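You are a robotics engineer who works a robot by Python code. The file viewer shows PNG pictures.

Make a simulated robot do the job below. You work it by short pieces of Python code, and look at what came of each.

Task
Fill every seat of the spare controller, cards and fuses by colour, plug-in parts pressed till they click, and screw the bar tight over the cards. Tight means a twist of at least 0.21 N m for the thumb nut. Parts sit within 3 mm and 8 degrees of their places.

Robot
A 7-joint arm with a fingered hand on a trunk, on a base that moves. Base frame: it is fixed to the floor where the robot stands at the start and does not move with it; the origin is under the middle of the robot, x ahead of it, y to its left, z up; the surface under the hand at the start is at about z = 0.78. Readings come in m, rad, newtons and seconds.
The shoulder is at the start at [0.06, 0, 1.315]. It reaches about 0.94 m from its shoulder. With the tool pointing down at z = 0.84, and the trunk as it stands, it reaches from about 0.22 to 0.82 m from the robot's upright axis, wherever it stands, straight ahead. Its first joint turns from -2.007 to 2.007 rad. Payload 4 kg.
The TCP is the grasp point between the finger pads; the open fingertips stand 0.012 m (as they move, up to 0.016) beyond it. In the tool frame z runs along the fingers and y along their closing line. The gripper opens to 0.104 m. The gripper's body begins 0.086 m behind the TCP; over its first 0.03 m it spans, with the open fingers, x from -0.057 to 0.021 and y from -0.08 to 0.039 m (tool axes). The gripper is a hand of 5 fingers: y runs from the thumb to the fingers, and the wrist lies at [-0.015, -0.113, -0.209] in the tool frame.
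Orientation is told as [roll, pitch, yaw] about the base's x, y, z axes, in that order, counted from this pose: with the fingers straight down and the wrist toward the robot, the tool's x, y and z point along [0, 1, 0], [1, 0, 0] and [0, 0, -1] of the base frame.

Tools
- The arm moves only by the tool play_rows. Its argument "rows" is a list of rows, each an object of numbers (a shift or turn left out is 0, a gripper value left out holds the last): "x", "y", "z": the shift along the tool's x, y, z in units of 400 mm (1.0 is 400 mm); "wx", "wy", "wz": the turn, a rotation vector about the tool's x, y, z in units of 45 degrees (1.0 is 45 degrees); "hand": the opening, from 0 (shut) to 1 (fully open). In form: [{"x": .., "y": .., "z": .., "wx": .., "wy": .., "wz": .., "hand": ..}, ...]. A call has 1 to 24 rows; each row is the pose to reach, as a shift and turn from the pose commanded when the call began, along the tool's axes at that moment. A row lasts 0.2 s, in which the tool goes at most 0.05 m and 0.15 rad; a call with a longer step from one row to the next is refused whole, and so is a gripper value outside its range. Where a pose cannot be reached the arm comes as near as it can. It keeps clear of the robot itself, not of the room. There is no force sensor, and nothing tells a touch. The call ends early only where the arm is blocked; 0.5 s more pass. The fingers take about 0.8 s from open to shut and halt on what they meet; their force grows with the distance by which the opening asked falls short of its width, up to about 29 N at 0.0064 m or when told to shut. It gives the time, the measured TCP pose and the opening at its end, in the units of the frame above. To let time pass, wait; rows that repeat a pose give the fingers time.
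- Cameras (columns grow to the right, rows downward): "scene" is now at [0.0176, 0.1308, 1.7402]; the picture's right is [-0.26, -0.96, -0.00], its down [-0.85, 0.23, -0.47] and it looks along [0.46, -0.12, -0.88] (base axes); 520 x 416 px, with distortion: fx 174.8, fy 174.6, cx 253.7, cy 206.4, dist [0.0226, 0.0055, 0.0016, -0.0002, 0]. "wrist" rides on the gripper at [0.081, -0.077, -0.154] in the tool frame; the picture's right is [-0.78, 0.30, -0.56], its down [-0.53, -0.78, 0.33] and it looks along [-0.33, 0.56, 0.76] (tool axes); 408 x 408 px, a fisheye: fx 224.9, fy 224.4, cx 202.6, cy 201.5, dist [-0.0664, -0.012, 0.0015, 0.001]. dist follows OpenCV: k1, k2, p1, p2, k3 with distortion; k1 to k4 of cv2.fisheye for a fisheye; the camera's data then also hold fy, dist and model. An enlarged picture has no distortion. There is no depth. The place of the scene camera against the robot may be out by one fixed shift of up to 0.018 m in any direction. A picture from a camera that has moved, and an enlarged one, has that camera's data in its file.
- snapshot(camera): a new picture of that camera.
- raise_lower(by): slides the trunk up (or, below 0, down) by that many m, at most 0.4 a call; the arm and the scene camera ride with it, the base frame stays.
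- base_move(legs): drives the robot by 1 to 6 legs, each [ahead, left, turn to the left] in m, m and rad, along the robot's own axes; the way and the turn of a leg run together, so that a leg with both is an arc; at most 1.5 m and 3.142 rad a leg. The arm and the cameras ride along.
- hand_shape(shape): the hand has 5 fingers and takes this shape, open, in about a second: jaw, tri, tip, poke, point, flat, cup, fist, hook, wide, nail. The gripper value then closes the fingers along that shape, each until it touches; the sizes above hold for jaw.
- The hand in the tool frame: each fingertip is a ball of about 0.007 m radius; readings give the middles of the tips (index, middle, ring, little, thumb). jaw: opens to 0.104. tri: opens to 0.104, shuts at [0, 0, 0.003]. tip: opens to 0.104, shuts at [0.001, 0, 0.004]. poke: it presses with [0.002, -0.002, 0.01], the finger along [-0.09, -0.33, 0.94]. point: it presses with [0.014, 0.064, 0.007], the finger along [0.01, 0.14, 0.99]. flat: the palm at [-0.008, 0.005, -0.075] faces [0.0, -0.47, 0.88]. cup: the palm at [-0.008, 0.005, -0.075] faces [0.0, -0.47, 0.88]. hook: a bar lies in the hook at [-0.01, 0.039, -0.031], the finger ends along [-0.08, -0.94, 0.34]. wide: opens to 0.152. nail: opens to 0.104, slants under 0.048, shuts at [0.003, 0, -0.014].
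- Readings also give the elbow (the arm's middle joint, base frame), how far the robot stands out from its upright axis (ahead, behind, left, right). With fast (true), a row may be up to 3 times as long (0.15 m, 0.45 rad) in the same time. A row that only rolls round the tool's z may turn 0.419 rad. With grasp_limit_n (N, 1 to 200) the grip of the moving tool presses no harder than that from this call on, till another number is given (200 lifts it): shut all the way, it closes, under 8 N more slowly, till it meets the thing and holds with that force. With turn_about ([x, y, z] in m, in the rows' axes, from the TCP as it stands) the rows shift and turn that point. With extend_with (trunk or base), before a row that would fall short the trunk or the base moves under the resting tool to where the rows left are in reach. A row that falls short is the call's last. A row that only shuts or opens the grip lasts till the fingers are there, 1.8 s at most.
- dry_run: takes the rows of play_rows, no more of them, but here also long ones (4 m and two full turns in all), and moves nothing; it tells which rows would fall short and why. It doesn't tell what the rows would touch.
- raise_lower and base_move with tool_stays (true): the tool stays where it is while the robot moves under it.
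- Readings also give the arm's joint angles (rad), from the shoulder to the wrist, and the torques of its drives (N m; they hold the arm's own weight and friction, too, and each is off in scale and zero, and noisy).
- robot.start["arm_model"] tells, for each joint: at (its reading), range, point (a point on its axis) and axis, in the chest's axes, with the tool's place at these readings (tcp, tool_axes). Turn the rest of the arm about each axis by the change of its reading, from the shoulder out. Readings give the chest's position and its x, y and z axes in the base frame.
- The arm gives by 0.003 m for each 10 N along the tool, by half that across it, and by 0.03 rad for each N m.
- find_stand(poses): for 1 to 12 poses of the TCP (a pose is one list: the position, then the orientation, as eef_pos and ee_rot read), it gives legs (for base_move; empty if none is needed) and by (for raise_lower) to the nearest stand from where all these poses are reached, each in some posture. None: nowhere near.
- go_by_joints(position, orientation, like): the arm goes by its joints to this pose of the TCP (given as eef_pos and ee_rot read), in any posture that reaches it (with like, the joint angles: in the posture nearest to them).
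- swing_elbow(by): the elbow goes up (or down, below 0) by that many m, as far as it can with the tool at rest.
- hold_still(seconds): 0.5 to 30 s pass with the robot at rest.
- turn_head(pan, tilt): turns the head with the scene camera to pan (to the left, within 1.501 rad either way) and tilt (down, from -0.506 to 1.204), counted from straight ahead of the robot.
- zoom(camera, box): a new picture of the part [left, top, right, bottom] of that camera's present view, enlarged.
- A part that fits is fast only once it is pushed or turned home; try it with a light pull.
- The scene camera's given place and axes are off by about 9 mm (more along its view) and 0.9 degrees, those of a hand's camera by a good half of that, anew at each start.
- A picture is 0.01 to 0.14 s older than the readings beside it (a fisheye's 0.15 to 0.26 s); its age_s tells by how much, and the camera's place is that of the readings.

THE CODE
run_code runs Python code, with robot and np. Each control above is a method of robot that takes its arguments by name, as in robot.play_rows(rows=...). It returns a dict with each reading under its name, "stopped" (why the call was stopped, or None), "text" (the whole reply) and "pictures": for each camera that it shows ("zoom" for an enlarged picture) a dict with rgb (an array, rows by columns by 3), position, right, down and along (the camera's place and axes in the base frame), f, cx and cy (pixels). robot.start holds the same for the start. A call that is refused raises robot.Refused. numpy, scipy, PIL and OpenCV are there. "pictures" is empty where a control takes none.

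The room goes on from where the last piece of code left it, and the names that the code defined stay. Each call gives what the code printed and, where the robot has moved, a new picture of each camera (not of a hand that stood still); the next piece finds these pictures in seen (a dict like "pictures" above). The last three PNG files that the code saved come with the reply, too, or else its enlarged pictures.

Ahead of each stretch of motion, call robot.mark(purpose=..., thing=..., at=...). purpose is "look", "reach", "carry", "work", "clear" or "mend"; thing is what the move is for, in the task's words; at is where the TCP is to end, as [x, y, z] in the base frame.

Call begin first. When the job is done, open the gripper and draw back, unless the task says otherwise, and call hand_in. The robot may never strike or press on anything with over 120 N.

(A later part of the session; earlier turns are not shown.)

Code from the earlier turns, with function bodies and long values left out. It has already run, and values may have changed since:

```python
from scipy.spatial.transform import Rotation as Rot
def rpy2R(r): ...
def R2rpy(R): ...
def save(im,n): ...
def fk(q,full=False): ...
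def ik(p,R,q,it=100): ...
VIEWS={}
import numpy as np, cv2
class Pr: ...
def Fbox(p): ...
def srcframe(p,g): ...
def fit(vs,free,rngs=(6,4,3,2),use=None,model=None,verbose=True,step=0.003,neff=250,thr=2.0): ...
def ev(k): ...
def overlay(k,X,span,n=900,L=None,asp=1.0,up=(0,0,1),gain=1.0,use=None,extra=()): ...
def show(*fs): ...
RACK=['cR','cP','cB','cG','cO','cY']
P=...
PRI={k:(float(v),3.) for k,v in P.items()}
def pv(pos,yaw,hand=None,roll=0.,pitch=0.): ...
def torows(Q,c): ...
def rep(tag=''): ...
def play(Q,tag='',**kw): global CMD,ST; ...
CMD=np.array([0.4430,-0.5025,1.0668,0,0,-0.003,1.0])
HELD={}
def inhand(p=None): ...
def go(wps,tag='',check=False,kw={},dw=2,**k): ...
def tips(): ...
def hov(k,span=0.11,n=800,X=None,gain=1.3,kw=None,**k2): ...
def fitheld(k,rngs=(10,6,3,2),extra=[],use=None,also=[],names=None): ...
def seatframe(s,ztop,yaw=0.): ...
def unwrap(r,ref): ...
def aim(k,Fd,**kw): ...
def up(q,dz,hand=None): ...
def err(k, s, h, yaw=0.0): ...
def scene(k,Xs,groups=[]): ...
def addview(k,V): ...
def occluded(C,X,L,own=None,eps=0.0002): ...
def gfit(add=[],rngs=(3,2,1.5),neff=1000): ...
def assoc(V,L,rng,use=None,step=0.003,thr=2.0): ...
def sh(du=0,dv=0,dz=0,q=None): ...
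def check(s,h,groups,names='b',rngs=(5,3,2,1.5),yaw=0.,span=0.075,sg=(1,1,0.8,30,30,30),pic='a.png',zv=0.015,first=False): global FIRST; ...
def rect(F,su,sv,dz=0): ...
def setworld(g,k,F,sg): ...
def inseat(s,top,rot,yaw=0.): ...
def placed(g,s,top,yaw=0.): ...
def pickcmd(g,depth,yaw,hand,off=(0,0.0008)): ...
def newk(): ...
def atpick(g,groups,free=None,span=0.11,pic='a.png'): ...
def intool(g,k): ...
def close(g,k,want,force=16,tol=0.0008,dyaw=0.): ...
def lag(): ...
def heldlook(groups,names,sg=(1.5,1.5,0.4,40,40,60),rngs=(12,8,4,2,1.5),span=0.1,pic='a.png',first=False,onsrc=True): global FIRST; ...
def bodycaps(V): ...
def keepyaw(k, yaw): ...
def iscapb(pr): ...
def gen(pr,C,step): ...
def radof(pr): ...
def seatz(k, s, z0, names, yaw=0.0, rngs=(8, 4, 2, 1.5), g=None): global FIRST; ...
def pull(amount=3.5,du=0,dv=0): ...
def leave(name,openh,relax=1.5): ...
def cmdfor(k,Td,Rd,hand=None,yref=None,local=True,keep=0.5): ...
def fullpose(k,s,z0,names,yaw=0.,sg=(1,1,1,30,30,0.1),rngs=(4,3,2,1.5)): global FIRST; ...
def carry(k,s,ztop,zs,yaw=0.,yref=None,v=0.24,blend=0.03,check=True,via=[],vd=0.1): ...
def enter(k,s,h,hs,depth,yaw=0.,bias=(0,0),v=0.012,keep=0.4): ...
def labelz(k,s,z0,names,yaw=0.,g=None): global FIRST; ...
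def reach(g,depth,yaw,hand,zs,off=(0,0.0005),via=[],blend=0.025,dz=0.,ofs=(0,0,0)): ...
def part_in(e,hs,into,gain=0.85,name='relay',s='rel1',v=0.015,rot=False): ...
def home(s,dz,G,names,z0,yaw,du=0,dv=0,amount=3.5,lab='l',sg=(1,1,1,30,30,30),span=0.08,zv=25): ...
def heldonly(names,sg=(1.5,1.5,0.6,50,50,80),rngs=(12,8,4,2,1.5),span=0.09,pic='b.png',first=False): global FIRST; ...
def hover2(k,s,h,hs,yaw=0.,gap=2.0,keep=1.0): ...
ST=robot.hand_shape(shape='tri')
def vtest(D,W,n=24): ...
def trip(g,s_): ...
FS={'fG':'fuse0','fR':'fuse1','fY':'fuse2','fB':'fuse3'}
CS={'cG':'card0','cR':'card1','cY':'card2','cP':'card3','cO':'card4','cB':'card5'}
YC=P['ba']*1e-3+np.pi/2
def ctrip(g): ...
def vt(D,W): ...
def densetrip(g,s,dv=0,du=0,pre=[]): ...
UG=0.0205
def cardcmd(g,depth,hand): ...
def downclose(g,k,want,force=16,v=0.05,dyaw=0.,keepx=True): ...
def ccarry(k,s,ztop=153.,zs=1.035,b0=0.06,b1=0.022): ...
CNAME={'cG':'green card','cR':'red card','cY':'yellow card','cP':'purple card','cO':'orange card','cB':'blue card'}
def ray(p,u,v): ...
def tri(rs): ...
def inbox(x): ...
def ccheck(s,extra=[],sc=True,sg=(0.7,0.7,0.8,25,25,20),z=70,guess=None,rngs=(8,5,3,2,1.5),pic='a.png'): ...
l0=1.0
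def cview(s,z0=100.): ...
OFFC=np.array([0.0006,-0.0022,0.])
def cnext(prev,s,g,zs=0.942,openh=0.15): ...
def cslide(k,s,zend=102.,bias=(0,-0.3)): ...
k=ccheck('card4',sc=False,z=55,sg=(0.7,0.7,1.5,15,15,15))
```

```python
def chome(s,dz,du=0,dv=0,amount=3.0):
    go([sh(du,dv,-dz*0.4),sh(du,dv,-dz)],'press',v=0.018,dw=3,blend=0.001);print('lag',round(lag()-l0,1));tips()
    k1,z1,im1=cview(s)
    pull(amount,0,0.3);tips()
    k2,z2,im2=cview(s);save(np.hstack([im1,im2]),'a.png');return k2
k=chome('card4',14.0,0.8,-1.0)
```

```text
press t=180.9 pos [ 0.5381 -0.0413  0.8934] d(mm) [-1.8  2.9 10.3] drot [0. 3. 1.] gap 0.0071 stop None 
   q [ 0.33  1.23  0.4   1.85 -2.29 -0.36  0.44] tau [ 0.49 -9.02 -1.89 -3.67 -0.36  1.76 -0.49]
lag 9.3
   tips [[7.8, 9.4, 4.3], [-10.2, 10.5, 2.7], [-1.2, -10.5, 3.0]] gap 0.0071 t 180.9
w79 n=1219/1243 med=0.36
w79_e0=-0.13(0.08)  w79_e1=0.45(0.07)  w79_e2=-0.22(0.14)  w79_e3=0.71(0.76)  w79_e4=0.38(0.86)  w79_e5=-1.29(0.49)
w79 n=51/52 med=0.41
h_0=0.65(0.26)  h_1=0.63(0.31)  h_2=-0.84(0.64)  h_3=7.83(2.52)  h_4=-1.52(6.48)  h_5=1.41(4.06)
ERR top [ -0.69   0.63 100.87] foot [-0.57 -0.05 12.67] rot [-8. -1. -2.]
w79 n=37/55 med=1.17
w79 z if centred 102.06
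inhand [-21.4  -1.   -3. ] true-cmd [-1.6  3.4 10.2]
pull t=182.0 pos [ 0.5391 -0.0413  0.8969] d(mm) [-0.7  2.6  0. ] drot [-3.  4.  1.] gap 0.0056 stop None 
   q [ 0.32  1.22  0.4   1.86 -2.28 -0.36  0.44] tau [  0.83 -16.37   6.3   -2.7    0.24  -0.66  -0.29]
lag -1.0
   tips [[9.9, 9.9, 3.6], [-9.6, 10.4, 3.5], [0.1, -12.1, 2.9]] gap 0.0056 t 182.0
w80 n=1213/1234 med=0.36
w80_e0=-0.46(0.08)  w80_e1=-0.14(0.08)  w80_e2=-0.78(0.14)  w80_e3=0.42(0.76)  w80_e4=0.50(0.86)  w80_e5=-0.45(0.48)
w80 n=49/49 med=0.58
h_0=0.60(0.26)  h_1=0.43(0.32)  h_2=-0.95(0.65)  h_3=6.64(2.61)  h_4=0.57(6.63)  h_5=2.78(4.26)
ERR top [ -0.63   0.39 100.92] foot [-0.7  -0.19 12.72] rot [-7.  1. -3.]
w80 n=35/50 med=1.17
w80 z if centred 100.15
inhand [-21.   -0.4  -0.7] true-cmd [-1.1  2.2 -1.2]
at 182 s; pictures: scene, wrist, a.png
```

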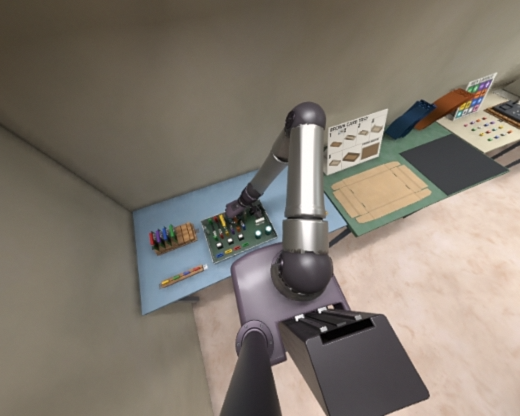

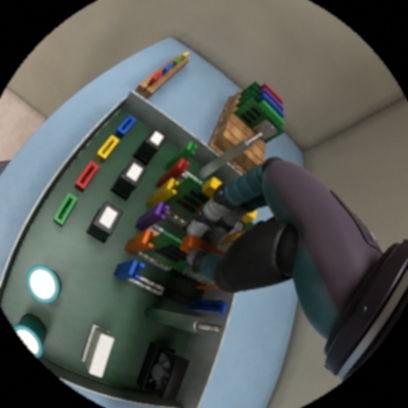

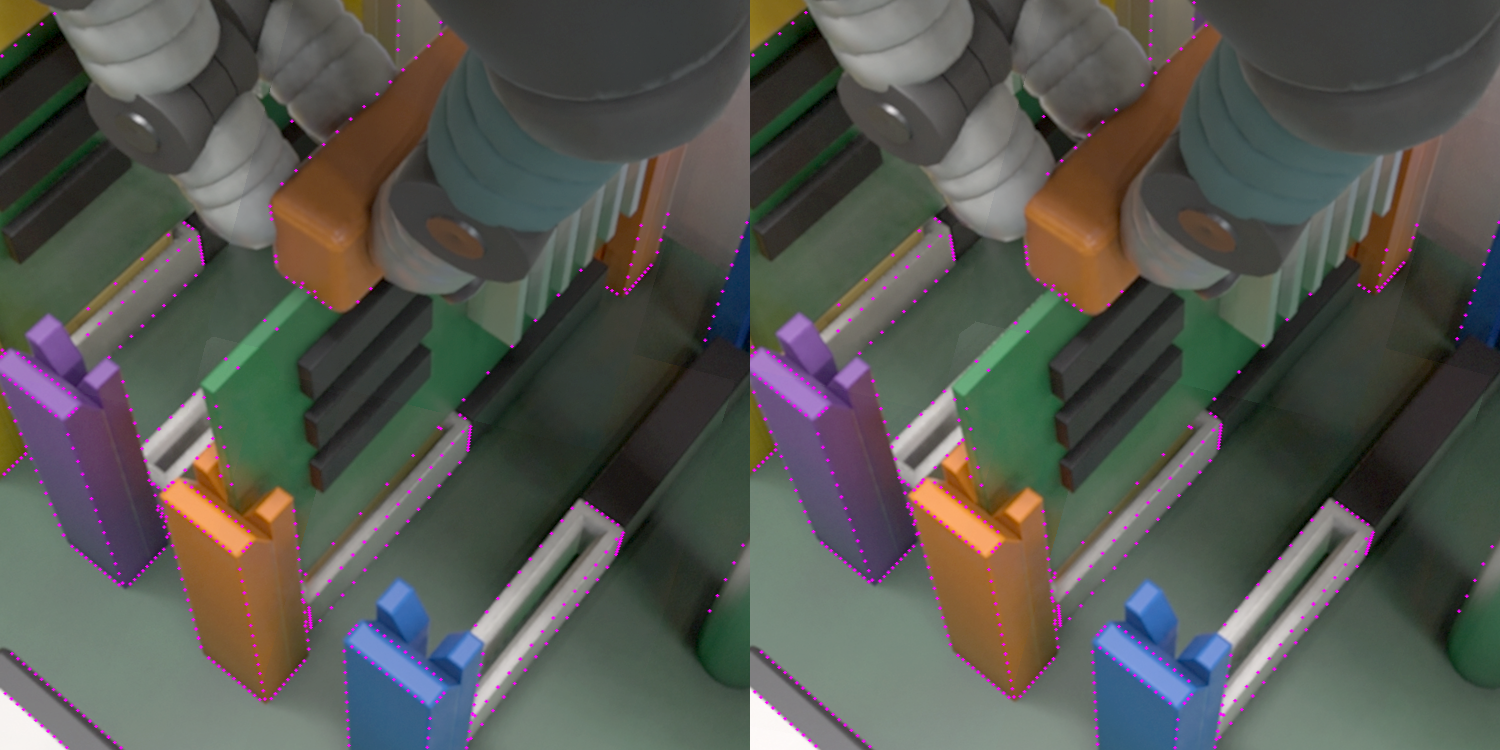

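```python
def sockim(k,s,span=0.035,n=600,u=-8): return overlay(k,seatframe(s,12)[0]+Fbox(P)[1]@[u*1e-3,0,0],span,n,L=[],gain=2.0)
save(np.vstack([np.hstack([sockim('w72','card2',n=500),sockim('w73','card2',n=500),sockim('w74','card2',n=500)]),np.hstack([sockim('w78','card4',n=500),sockim('w79','card4',n=500),sockim('w80','card4',n=500)])]),'a.png')
# reach of the lengthwise pinch at yaw 0.125
YB=P['ba']*1e-3
def btrip(g,yaw=YB):
    F=srcframe(P,g);q=pv(F[0]+[0,0,-0.003],yaw,0.8);S=pv(seatframe(CS[g],86)[0],yaw)
    a=q.copy();a[2]=1.04;b=S.copy();b[2]=1.04
    return [up(q,0.05),q,a,(a+b)/2,b,up(S,0.06),S,up(S,0.06)]
def pre(g):
    a=up(CMD,0.045);b=btrip(g)[0];return [a]+[a+(b-a)*s for s in np.linspace(0,1,7)[1:-1]]
for g in ['cG','cB','cP','cR']:
    print(g,robot.dry_run(rows=torows(np.array(pre(g)+btrip(g)),CMD))['text'].split('\n')[0][:250])
print(robot.dry_run(rows=torows(np.array(pre('cG')+btrip('cG')+btrip('cB')),CMD))['text'].split('\n')[0][:250])
for g in FS: print(g,robot.dry_run(rows=torows(np.array(pre('cG')+btrip('cG')+densetrip(g,FS[g])),CMD))['text'].split('\n')[0][:250])
```

```text
cG every row is in reach
cB every row is in reach
cP every row is in reach
cR every row is in reach
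every row is in reach
fG would fall short: row 20, 21, 22, 23 (row 20: the arm would meet the robot's body; short by 0.065 m and 0.0 rad; the last pose is in reach with the trunk moved by 0.05 m; with extend_with the robot looks for a place from which the rows are in reach)
fR would fall short: row 20, 21, 22, 23 (row 20: the arm would meet the robot's body; short by 0.055 m and 0.0 rad; the last pose is in reach with the trunk moved by 0.05 m; with extend_with the robot looks for a place from which the rows are in reach)
fY would fall short: row 21, 22, 23 (row 21: the arm would meet the robot's body; short by 0.053 m and 0.0 rad; the last pose is in reach with the trunk moved by 0.05 m; with extend_with the robot looks for a place from which the rows are in reach)
fB every row is in reach
at 182 s; pictures: scene, wrist, a.png
```

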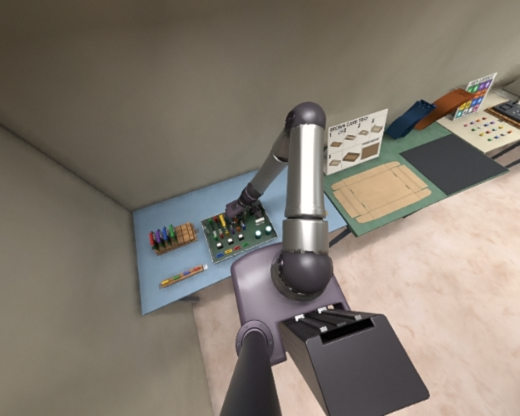

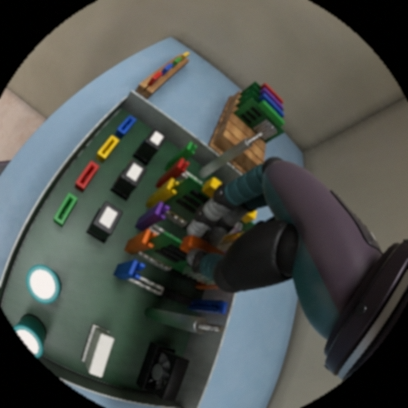

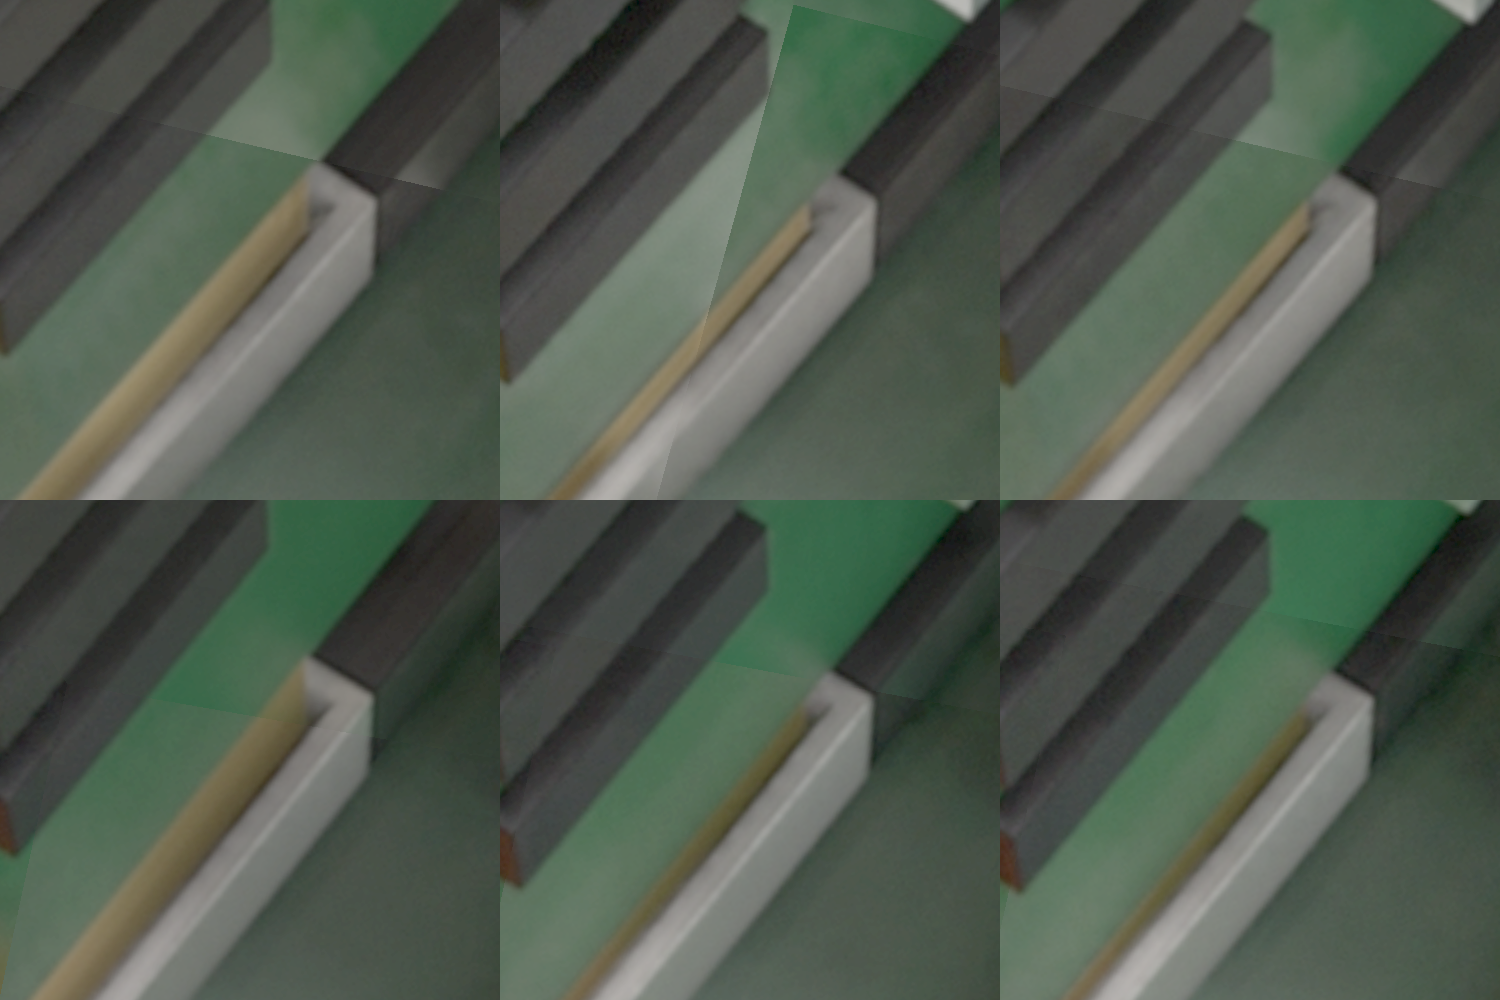

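```python
ch=np.array(ST['chest position'])
def sim(W,q=None,n=12):
    q=np.array(ST['joint angles']) if q is None else q;c=CMD.copy();out=[]
    for w in W:
        for s in np.linspace(0,1,n+1)[1:]:
            x=c+(w-c)*s;q,e=ik(x[:3]-ch,rpy2R(x[3:6]),q);out.append(np.r_[q,e])
        c=w
    return np.array(out)
def transit(roll,pitch,f=0.4,lift=0.0):
    a=up(CMD,0.05);b=btrip('cG')[0];b[2]=0.95;m=a+(b-a)*f;m[5]=1.25;m[3]=roll;m[4]=pitch;m[2]+=lift
    return [a,m,b]
ftest=lambda g='fG':densetrip(g,FS[g])[:1]+densetrip(g,FS[g])[4:8]
for f in (0.0,0.3):
  for roll,pitch in [(0,0),(0.3,0),(-0.3,0),(0,0.3),(0,-0.3),(0,0.5),(0,-0.5)]:
    W=transit(roll,pitch,f);o=sim(W)
    Wd=[W[0]]+[W[0]+(W[1]-W[0])*s for s in (0.25,0.5,0.75,1)]+[W[1]+(W[2]-W[1])*s for s in np.linspace(0,1,9)[1:]]
    t=robot.dry_run(rows=torows(np.array(Wd+ftest()),CMD))['text'].split('\n')[0][:110]
    print(f,roll,pitch,np.round(o[-1],2),'min|q6|',np.abs(o[:,5]).min().round(2),t)
```

```text
0.0 0 0 [-0.25  1.96  1.57  1.45 -2.6   1.54  1.61  0.  ] min|q6| 0.02 would fall short: row 16, 17, 18 (row 16: the arm would meet the robot's body; short by 0.066 m and 0.0 rad; a
0.0 0.3 0 [-0.25  1.87  1.47  1.45 -2.5   1.49  1.68  0.  ] min|q6| 0.21 would fall short: row 16, 17, 18 (row 16: the arm would meet the robot's body; short by 0.066 m and 0.0 rad; a
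0.0 -0.3 0 [-0.26  2.1   1.73  1.45 -2.76  1.6   1.48  0.  ] min|q6| 0.02 would fall short: row 16, 17, 18 (row 16: the arm would meet the robot's body; short by 0.066 m and 0.0 rad; a
0.0 0 0.3 [-0.38  1.49  1.02  1.45 -2.1   1.19  1.96  0.  ] min|q6| 0.02 would fall short: row 16, 17, 18 (row 16: the arm would meet the robot's body; short by 0.057 m and 0.0 rad; a
0.0 0 -0.3 [-0.28  2.18  1.84  1.45 -2.86  1.63  1.4   0.  ] min|q6| 0.21 would fall short: row 16, 17, 18 (row 16: the arm would meet the robot's body; short by 0.066 m and 0.0 rad; a
0.0 0 0.5 [-0.67  1.22  0.51  1.45 -1.74  0.83  2.12  0.  ] min|q6| 0.03 would fall short: row 16, 17, 18 (row 16: the arm would meet the robot's body; short by 0.05 m and 0.0 rad; an
0.0 0 -0.5 [-0.25  1.89  1.49  1.45 -2.52  1.5   1.67  0.  ] min|q6| 0.12 would fall short: row 7, 8, 9, 10, 11, 12, 13, 14, 15, 16, 17, 18 (row 7: the arm would meet the robot's body;
0.3 0 0 [-0.26  1.85  1.45  1.45 -2.49  1.48  1.7   0.  ] min|q6| 0.03 would fall short: row 16, 17, 18 (row 16: the arm would meet the robot's body; short by 0.066 m and 0.0 rad; a
0.3 0.3 0 [-0.26  1.79  1.38  1.45 -2.42  1.44  1.74  0.  ] min|q6| 0.0 would fall short: row 16, 17, 18 (row 16: the arm would meet the robot's body; short by 0.066 m and 0.0 rad; a
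0.3 -0.3 0 [-0.25  2.03  1.65  1.45 -2.68  1.57  1.55  0.  ] min|q6| 0.05 would fall short: row 16, 17, 18 (row 16: the arm would meet the robot's body; short by 0.066 m and 0.0 rad; a
0.3 0 0.3 [-0.51  1.33  0.77  1.45 -1.92  1.    2.06  0.  ] min|q6| 0.01 would fall short: row 16, 17, 18 (row 16: the arm would meet the robot's body; short by 0.053 m and 0.0 rad; a
0.3 0 -0.3 [-0.28  2.18  1.84  1.45 -2.86  1.63  1.4   0.  ] min|q6| 0.02 would fall short: row 16, 17, 18 (row 16: the arm would meet the robot's body; short by 0.067 m and 0.0 rad; a
0.3 0 0.5 [-1.09  1.14 -0.11  1.45 -1.24  0.43  2.06  0.  ] min|q6| 0.01 would fall short: row 13, 14, 15, 16, 17, 18 (row 13: joint 7 at its end (1 is at the shoulder); short by 0.02
0.3 0 -0.5 [-0.29  1.69  1.27  1.45 -2.32  1.37  1.82  0.  ] min|q6| 0.03 would fall short: row 16, 17, 18 (row 16: the arm would meet the robot's body; short by 0.056 m and 0.0 rad; a
at 182 s; pictures: scene, wrist
```

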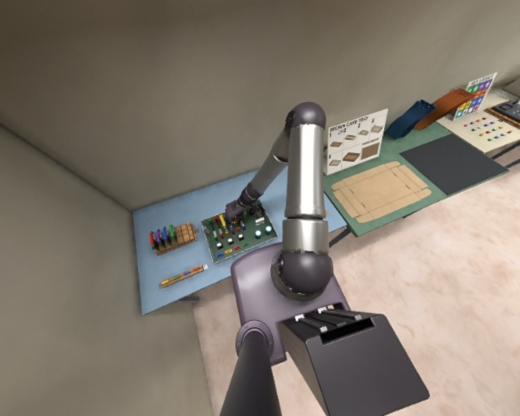

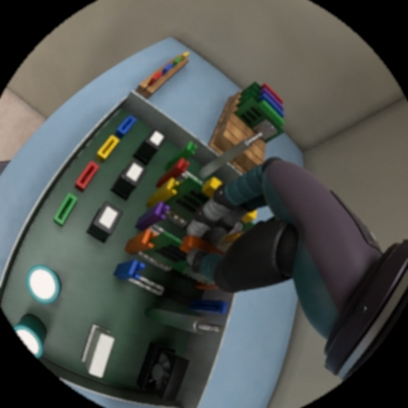

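```python
qa,_=ik(up(CMD,0.09)[:3]-ch,rpy2R(CMD[3:6]),np.array(ST['joint angles']))
b=btrip('cG')[0];b[2]=0.99
for seed in ([-1.1,1.3,0.1,1.4,1.2,-0.7,-0.4],[-1.0,1.3,0.0,1.4,0.8,-0.7,-0.2],[-1.3,1.3,-0.4,1.4,1.0,-0.7,-0.2],[-0.6,1.3,0.5,1.4,1.4,-0.9,-0.9]):
    qb,e=ik(b[:3]-ch,rpy2R(b[3:6]),seed);print(np.round(qa,2),np.round(qb,2),e)
    for s in np.linspace(0,1,9):
        p,R,pts_,_=fk(qa+(qb-qa)*s,True);cam=p+R@[0.081,-0.077,-0.154]
        print('   ',np.round(p+ch,3),'tilt %.2f'%np.arccos(-R[2,2]),np.round(R2rpy(R),2),'cam',np.round(cam+ch,2),'elbow',np.round(pts_[3]+ch,2))
```

```text
[ 0.3   0.93  0.37  1.98 -2.29 -0.5   0.59] [-0.89  1.05  0.17  1.49  1.73 -0.61 -1.1 ] 0
    [ 0.54  -0.044  0.987] tilt 0.05 [-0.04 -0.02  1.68] cam [ 0.46 -0.13  1.14] elbow [ 0.46 -0.25  1.52]
    [0.586 0.029 1.002] tilt 0.17 [-0.09 -0.15  1.5 ] cam [ 0.49 -0.06  1.14] elbow [ 0.47 -0.21  1.51]
    [0.632 0.091 1.018] tilt 0.28 [-0.12 -0.26  1.31] cam [0.51 0.01 1.14] elbow [ 0.48 -0.17  1.51]
    [0.672 0.141 1.031] tilt 0.36 [-0.13 -0.34  1.1 ] cam [0.53 0.08 1.14] elbow [ 0.48 -0.13  1.51]
    [0.699 0.178 1.039] tilt 0.40 [-0.13 -0.38  0.88] cam [0.54 0.15 1.14] elbow [ 0.47 -0.08  1.5 ]
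    [0.705 0.206 1.038] tilt 0.39 [-0.1  -0.37  0.66] cam [0.55 0.21 1.15] elbow [ 0.46 -0.04  1.5 ]
    [0.688 0.23  1.028] tilt 0.31 [-0.06 -0.31  0.45] cam [0.54 0.26 1.15] elbow [ 0.44 -0.    1.49]
    [0.643 0.255 1.01 ] tilt 0.18 [-0.03 -0.18  0.27] cam [0.52 0.31 1.15] elbow [0.41 0.03 1.49]
code134:7: RuntimeWarning: invalid value encountered in arccos
  print('   ',np.round(p+ch,3),'tilt %.2f'%np.arccos(-R[2,2]),np.round(R2rpy(R),2),'cam',np.round(cam+ch,2),'elbow',np.round(pts_[3]+ch,2))
    [0.57  0.285 0.99 ] tilt nan [ 0.   -0.    0.12] cam [0.48 0.36 1.14] elbow [0.38 0.07 1.48]
[ 0.3   0.93  0.37  1.98 -2.29 -0.5   0.59] [-0.96  1.04  0.07  1.49  1.81 -0.55 -1.12] 0
    [ 0.54  -0.044  0.987] tilt 0.05 [-0.04 -0.02  1.68] cam [ 0.46 -0.13  1.14] elbow [ 0.46 -0.25  1.52]
    [0.587 0.025 0.999] tilt 0.16 [-0.09 -0.13  1.49] cam [ 0.49 -0.06  1.13] elbow [ 0.47 -0.21  1.51]
    [0.634 0.083 1.011] tilt 0.26 [-0.12 -0.23  1.29] cam [0.51 0.01 1.13] elbow [ 0.48 -0.16  1.51]
    [0.674 0.13  1.022] tilt 0.33 [-0.15 -0.29  1.08] cam [0.53 0.08 1.13] elbow [ 0.48 -0.12  1.51]
    [0.7   0.165 1.028] tilt 0.36 [-0.15 -0.33  0.87] cam [0.54 0.14 1.14] elbow [ 0.47 -0.07  1.5 ]
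    [0.705 0.193 1.028] tilt 0.35 [-0.13 -0.33  0.65] cam [0.55 0.2  1.14] elbow [ 0.45 -0.03  1.5 ]
    [0.686 0.219 1.02 ] tilt 0.29 [-0.09 -0.27  0.44] cam [0.54 0.26 1.14] elbow [0.43 0.01 1.49]
    [0.641 0.249 1.006] tilt 0.17 [-0.05 -0.16  0.26] cam [0.52 0.31 1.14] elbow [0.4  0.05 1.49]
    [0.57  0.285 0.99 ] tilt nan [-0.    0.    0.12] cam [0.48 0.36 1.14] elbow [0.36 0.08 1.49]
[ 0.3   0.93  0.37  1.98 -2.29 -0.5   0.59] [-1.08  1.04 -0.1   1.49  1.98 -0.46 -1.19] 0
    [ 0.54  -0.044  0.987] tilt 0.05 [-0.04 -0.02  1.68] cam [ 0.46 -0.13  1.14] elbow [ 0.46 -0.25  1.52]
    [0.589 0.019 0.994] tilt 0.14 [-0.09 -0.11  1.47] cam [ 0.49 -0.06  1.13] elbow [ 0.47 -0.2   1.51]
    [0.637 0.071 1.001] tilt 0.22 [-0.14 -0.18  1.27] cam [0.51 0.   1.13] elbow [ 0.48 -0.16  1.51]
    [0.677 0.11  1.007] tilt 0.28 [-0.17 -0.22  1.05] cam [0.53 0.07 1.12] elbow [ 0.47 -0.11  1.51]
    [0.701 0.142 1.011] tilt 0.31 [-0.19 -0.25  0.84] cam [0.55 0.13 1.12] elbow [ 0.46 -0.06  1.5 ]
    [0.704 0.17  1.012] tilt 0.31 [-0.19 -0.25  0.63] cam [0.55 0.19 1.12] elbow [ 0.44 -0.01  1.5 ]
    [0.683 0.2   1.008] tilt 0.26 [-0.15 -0.21  0.43] cam [0.55 0.25 1.13] elbow [0.41 0.03 1.49]
    [0.638 0.237 0.999] tilt 0.15 [-0.09 -0.13  0.26] cam [0.52 0.3  1.14] elbow [0.38 0.07 1.49]
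    [0.57  0.285 0.99 ] tilt nan [-0.    0.    0.12] cam [0.48 0.36 1.14] elbow [0.33 0.1  1.48]
[ 0.3   0.93  0.37  1.98 -2.29 -0.5   0.59] [-0.62  1.15  0.58  1.49  1.44 -0.87 -1.09] 0
    [ 0.54  -0.044  0.987] tilt 0.05 [-0.04 -0.02  1.68] cam [ 0.46 -0.13  1.14] elbow [ 0.46 -0.25  1.52]
    [0.58  0.044 1.012] tilt 0.23 [-0.08 -0.21  1.54] cam [ 0.48 -0.06  1.14] elbow [ 0.47 -0.22  1.51]
    [0.622 0.121 1.041] tilt 0.40 [-0.1  -0.38  1.37] cam [0.5  0.02 1.15] elbow [ 0.48 -0.19  1.5 ]
    [0.661 0.181 1.066] tilt 0.52 [-0.09 -0.52  1.17] cam [0.52 0.09 1.16] elbow [ 0.49 -0.16  1.49]
    [0.692 0.224 1.081] tilt 0.59 [-0.04 -0.59  0.92] cam [0.53 0.16 1.16] elbow [ 0.49 -0.12  1.49]
    [0.706 0.25  1.079] tilt 0.57 [ 0.02 -0.57  0.66] cam [0.54 0.22 1.17] elbow [ 0.49 -0.09  1.48]
    [0.694 0.265 1.059] tilt 0.46 [ 0.06 -0.46  0.42] cam [0.54 0.27 1.17] elbow [ 0.48 -0.05  1.47]
    [0.65  0.275 1.026] tilt 0.27 [ 0.05 -0.26  0.25] cam [0.52 0.32 1.16] elbow [ 0.47 -0.02  1.46]
    [0.57  0.285 0.99 ] tilt nan [ 0.   -0.    0.12] cam [0.48 0.36 1.14] elbow [0.45 0.02 1.45]
at 182 s; pictures: none, as the robot has not moved
```

```python
placed('cO','card4',100.5)
robot.mark(purpose='clear',thing='orange card',at=[CMD[0],CMD[1],0.975])
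q=up(CMD,-0.001,0.15);play([up(q,0,0.09),q],'open')
a=CMD.copy();a[2]=0.975;a[6]=0.8;m=up(CMD,0.025,0.17)
go([m,a],'lift',v=0.18,dw=0,blend=0.005)
def bcmd(g,hand,top=-0.0015):
    F=srcframe(P,g);return pv(F[0]+[0,0,top]+rpy2R([0,0,YB])@[0,0.0008,0]+OFFC,YB,hand)
OFFC=np.array([0.,-0.001,0.])
q=bcmd('cG',0.82);robot.mark(purpose='reach',thing='green card',at=list(q[:3]))
b=q.copy();b[2]=0.96
qb,e=ik(b[:3]-ch,rpy2R(b[3:6]),[-0.96,1.04,0.07,1.49,1.81,-0.55,-1.12]);print(qb,e)
ST=robot.go_by_joints(position=[float(x) for x in b[:3]],orientation=[0.,0.,float(YB)],like=[float(x) for x in qb]);CMD=np.r_[b[:6],CMD[6]];rep('joints');print(ST['text'][:200])
ST=robot.hand_shape(shape='tip');CMD[6]=1.0;rep('shape');tips()
k=atpick('cG',['rack']+RACK,span=0.2)
for g in ['cG','cB','cP','cR']: print(g,robot.dry_run(rows=torows(np.array(btrip(g)),CMD))['text'].split('\n')[0][:250])
for g in FS: print(g,robot.dry_run(rows=torows(np.array(btrip('cG')+densetrip(g,FS[g])),CMD))['text'].split('\n')[0][:250])
```

```text
open t=183.4 pos [ 0.5392 -0.043   0.8955] d(mm) [-0.6  0.9 -0.4] drot [-3.  2.  1.] gap 0.0133 stop None 
   q [ 0.32  1.22  0.4   1.86 -2.28 -0.37  0.44] tau [  0.12 -14.77   4.81  -1.05   0.06  -0.72  -0.19]
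lift t=184.8 pos [ 0.5398 -0.0435  0.9753] d(mm) [-0.   0.4  0.3] drot [-1.  4.  1.] gap 0.0806 stop None 
   q [ 0.3   0.97  0.38  1.97 -2.29 -0.47  0.58] tau [ -0.22 -14.04   3.68  -3.11   0.1   -0.77  -0.18]
[-0.9807  1.1121  0.0401  1.4596  1.7663 -0.5222 -1.0505] 0
joints t=190.4 pos [0.5706 0.2835 0.9613] d(mm) [-0.2 -1.   1.3] drot [ 1.  2. -1.] gap 0.0805 stop None 
   q [-0.95  1.11  0.09  1.46  1.71 -0.55 -1.03] tau [  0.26 -18.9    0.56  -7.13  -0.33  -0.51  -0.25]
time: 190.4
eef_pos: [0.5706, 0.2835, 0.9613]
ee_rot: [0.001, 0.002, 0.123]
finger_gap: 0.0805
shape: tri
fingertips: [[0.0092, 0.0481, 0.0045], [-0.0089, 0.0485, 0.0044], [-0.0252, -0.0076, -0.0559],
shape t=191.3 pos [0.5705 0.2838 0.9614] d(mm) [-0.3 -0.7  1.4] drot [ 1.  2. -1.] gap 0.0987 stop None 
   q [-0.95  1.11  0.09  1.46  1.71 -0.56 -1.03] tau [  0.09 -18.56   0.16  -6.82  -0.41  -0.43  -0.19]
   tips [[0.1, 59.0, 1.7], [-9.1, -4.4, -41.1], [0.5, -58.4, 1.7]] gap 0.0987 t 191.3
w81 n=399/546 med=0.59
w81_e0=0.64(0.14)  w81_e1=1.11(0.09)  w81_e2=-0.91(0.20)  w81_e3=-1.35(0.90)  w81_e4=-0.20(1.04)  w81_e5=-0.59(0.77)
w81 part top in tool [ 0.3 -1.4 67.5] yaw err -0.002 true-cmd [0.7 0.7 0.2]
cG every row is in reach
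cB every row is in reach
cP every row is in reach
cR every row is in reach
fG would fall short: row 14, 15, 16, 17 (row 14: the arm would meet the robot's body; short by 0.046 m and 0.0 rad; the last pose is in reach with the trunk moved by 0.05 m; with extend_with the robot looks for a place from which the rows are in reach)
fR would fall short: row 14, 15, 16, 17 (row 14: the arm would meet the robot's body; short by 0.036 m and 0.0 rad; the last pose is in reach with the trunk moved by 0.05 m; with extend_with the robot looks for a place from which the rows are in reach)
fY would fall short: row 15, 16, 17 (row 15: the arm would meet the robot's body; short by 0.042 m and 0.0 rad; the last pose is in reach with the trunk moved by 0.05 m; with extend_with the robot looks for a place from which the rows are in reach)
fB every row is in reach
at 191 s; pictures: scene, wrist, a.png
```

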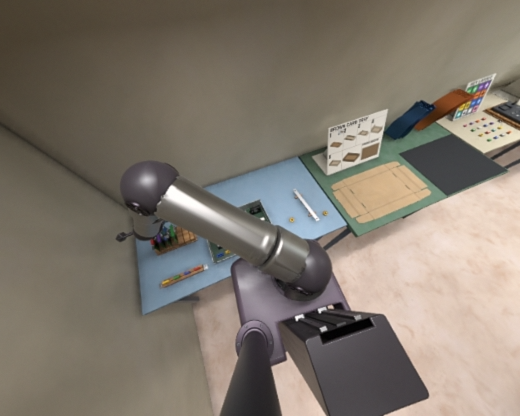

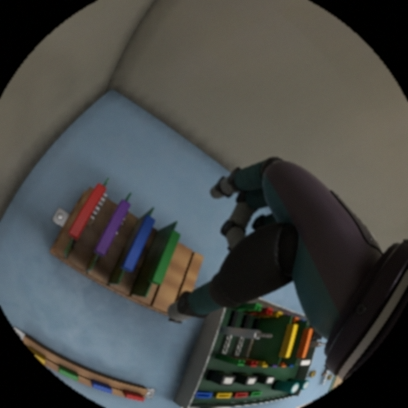

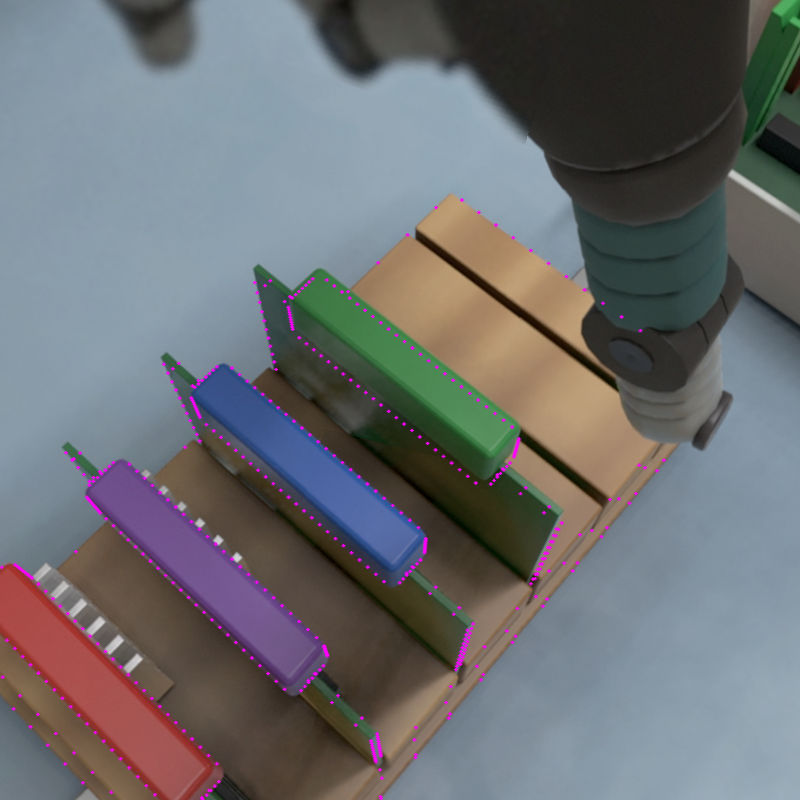

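```python
def refitrack(k,gs):
    fr=[]
    for g in gs:
        for c,s in zip('xyab',(1.2,1.5,20,10)): PRI[g+c]=(P[g+c],s);fr.append(g+c)
    fit([k],ev(k)+fr,rngs=(8,5,3,2,1.5),step=0.002,neff=600);show(*ev(k));show(*fr)
refitrack(k,['cG','cB','cP','cR'])
print(np.round(intool('cG',k)*1e3,1),(VIEWS[k]['T'][0]-CMD[:3])*1e3)
save(overlay(k,srcframe(P,'cG')[0]-[0,0,0.02],0.14,800,gain=1.4),'a.png')
```

```text
w81 n=459/546 med=0.36
w81_e0=0.59(0.23)  w81_e1=0.93(0.25)  w81_e2=-0.97(0.20)  w81_e3=-0.83(1.33)  w81_e4=-0.59(1.35)  w81_e5=-0.45(0.74)
cGx=1.04(0.18)  cGy=-2.17(0.19)  cGa=28.29(4.86)  cGb=0.23(3.68)  cBx=0.10(0.19)  cBy=-0.47(0.19)  cBa=5.89(4.19)  cBb=2.73(5.89)  cPx=0.04(0.21)  cPy=-0.55(0.19)  cPa=24.07(6.93)  cPb=0.46(8.95)  cRx=0.10(0.23)  cRy=-0.42(0.17)  cRa=34.58(6.36)  cRb=1.50(9.35)
[-1.4 -0.1 67.5] [0.6746 0.5292 0.1659]
at 191 s; pictures: a.png
```

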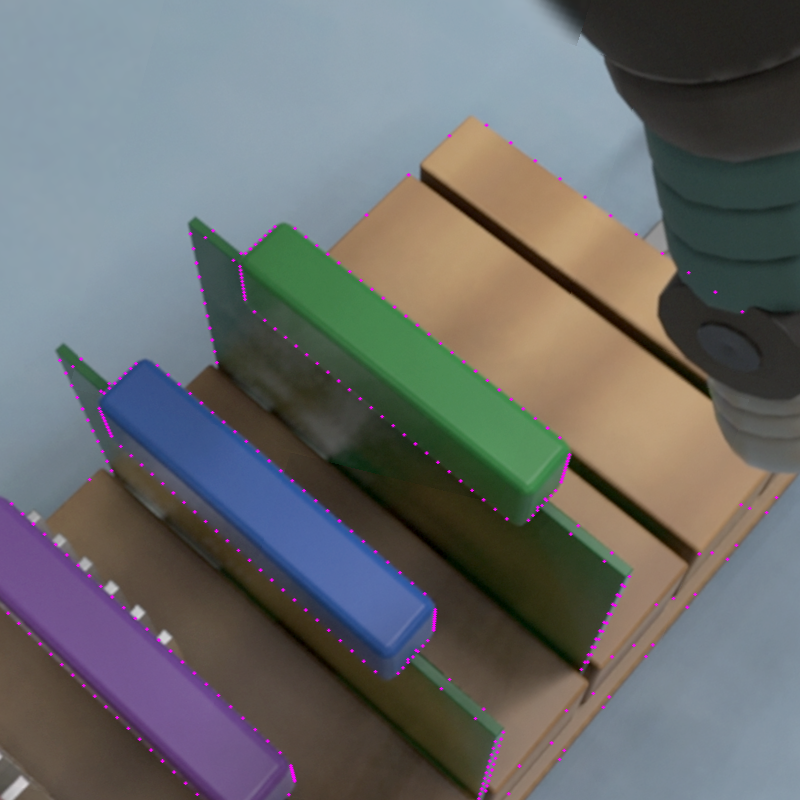

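```python
P['cPa']=3.;P['cRa']=3.
d=intool('cG',k)-np.array([0,-0.0005,-0.0018]);q=CMD.copy();q[:3]+=VIEWS[k]['T'][1]@d;q[6]=0.78
m=up(q,0.025)
go([m,q],'down',v=[0.13,0.08],blend=0.01);tips()
k=atpick('cG',['rack']+RACK,span=0.14)
```

```text
down t=193.3 pos [0.5719 0.2841 0.8913] d(mm) [0.6 1.  0.6] drot [ 1.  2. -1.] gap 0.0801 stop None 
   q [-0.98  1.28  0.04  1.36  1.63 -0.51 -0.9 ] tau [  0.29 -19.38  -0.42  -5.92  -0.35  -0.51  -0.23]
   tips [[-0.1, 50.1, 3.1], [-9.1, -3.0, -47.3], [0.2, -49.0, 2.2]] gap 0.0801 t 193.3
w82 n=440/510 med=0.46
w82_e0=0.44(0.06)  w82_e1=-0.02(0.03)  w82_e2=-1.28(0.10)  w82_e3=0.07(0.79)  w82_e4=-0.16(0.93)  w82_e5=0.65(0.64)
w82 part top in tool [-0.6 -1.2 -2.6] yaw err -0.001 true-cmd [ 1.3  1.2 -0.6]
at 193 s; pictures: scene, wrist, a.png
```

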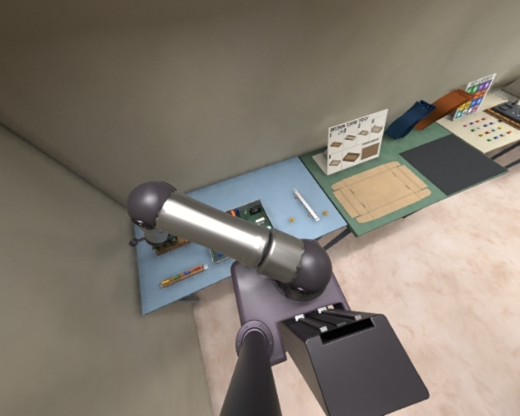

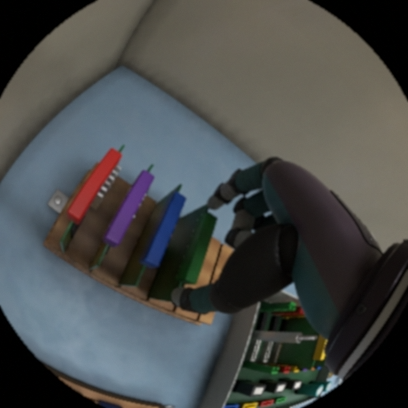

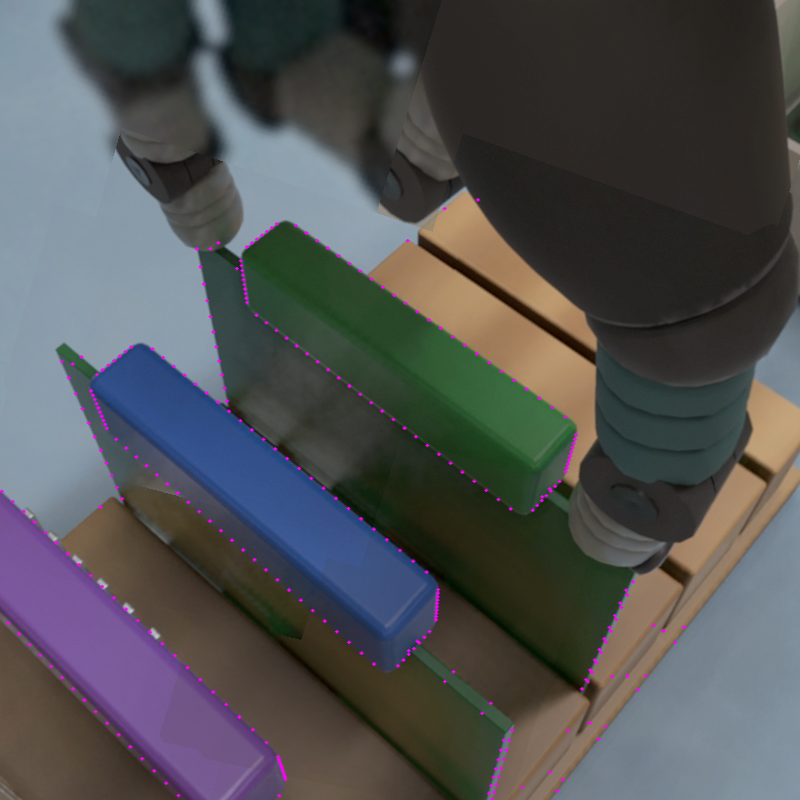

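```python
close('cG',k,(0.0,-0.5,-1.6),force=16,tol=0.0005)
k=heldlook(['rack']+RACK,'tp',sg=(1,1,0.5,20,10,10),span=0.14)
print(Rot.from_matrix(inhand()[1]@np.array([[0,1,0],[1,0,0],[0,0,-1.]]).T).as_rotvec()*1e3)
```

```text
shift [-0.6 -0.7 -1. ]
grip t=195.5 pos [0.572  0.2845 0.8918] d(mm) [1.3 2.  0.1] drot [ 1.  2. -1.] gap 0.0588 stop None 
   q [-0.98  1.28  0.04  1.37  1.63 -0.51 -0.9 ] tau [  0.22 -18.74  -0.44  -6.38  -0.31  -0.63  -0.23]
   tips [[0.7, 34.6, 3.6], [-8.5, -3.7, -55.2], [0.1, -38.3, 2.7]] gap 0.0588 t 195.5
w83 n=319/379 med=0.48
w83_e0=-0.25(0.07)  w83_e1=-0.36(0.03)  w83_e2=-0.31(0.13)  w83_e3=-0.16(0.77)  w83_e4=-1.11(0.90)  w83_e5=1.12(0.55)
w83 n=85/85 med=0.34
h_0=-0.39(0.16)  h_1=-0.88(0.17)  h_2=-0.02(0.30)  h_3=7.69(4.85)  h_4=5.44(5.68)  h_5=3.22(3.09)
w83 inhand [-0.6 -1.3 -1.3]
[ 6.2388 32.5678  1.8529]
at 196 s; pictures: scene, wrist, a.png
```

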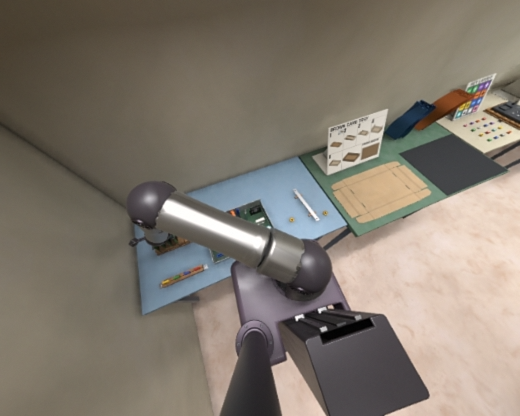

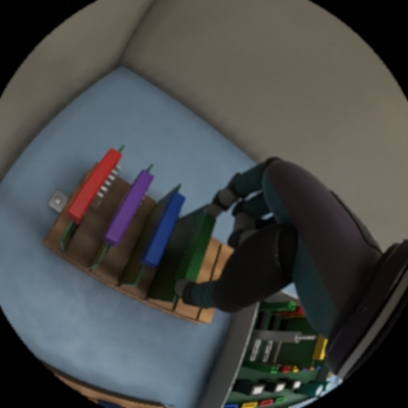

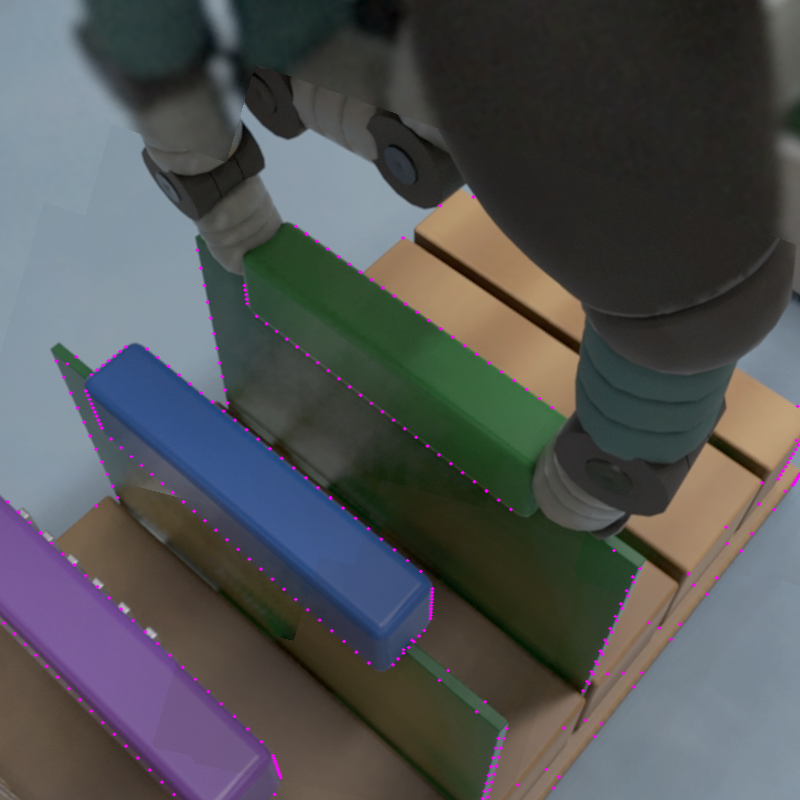

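```python
UG=0.;YC0=YC;YC=YB
OFFC=np.array([-0.0006,-0.0003,0.])
ccarry(k,'card0',153.,zs=1.04,b0=0.075,b1=0.02)
k=ccheck('card0',sg=(0.7,0.7,0.8,40,15,20),rngs=(14,10,6,3,2,1.5))
```

```text
carry t=198.7 pos [0.5463 0.0883 0.9474] d(mm) [ 1.2  0.9 -0.5] drot [-1. -3. -3.] gap 0.059 stop None 
   q [-0.71  0.98  0.08  2.04  0.84 -0.6  -0.28] tau [  0.33 -14.81   0.25  -2.9   -0.21  -0.81  -0.2 ]
   tips [[1.3, 35.4, 3.9], [-9.2, -3.0, -57.6], [1.2, -37.8, 2.7]] gap 0.059 t 198.7
w84 n=1487/1541 med=0.44
w84_e0=-0.59(0.16)  w84_e1=-0.91(0.12)  w84_e2=0.33(0.25)  w84_e3=-1.28(0.79)  w84_e4=1.04(1.07)  w84_e5=0.71(0.45)
sw84 n=463/463 med=0.15
sw84_e0=0.11(0.94)  sw84_e1=0.03(0.94)  sw84_e2=-0.12(0.94)  sw84_e3=0.26(1.12)  sw84_e4=-0.20(0.99)  sw84_e5=-0.04(1.84)
w84 n=146/146 med=0.45
h_0=1.13(0.15)  h_1=-0.26(0.12)  h_2=-0.06(0.30)  h_3=-2.83(2.22)  h_4=7.18(1.46)  h_5=3.06(1.84)
ERR top [ -0.51   0.41 153.27] foot [-0.35  0.79 65.07] rot [ 4. -2. -4.]
corners [[-50.3, 1.0, 65.0], [49.6, 0.6, 65.2]] tab [-21.3   0.9  53.2] inhand [ 0.5 -1.6 -1.4] true-cmd [ 0.5 -0.4  0.3]
at 199 s; pictures: scene, wrist, a.png
```

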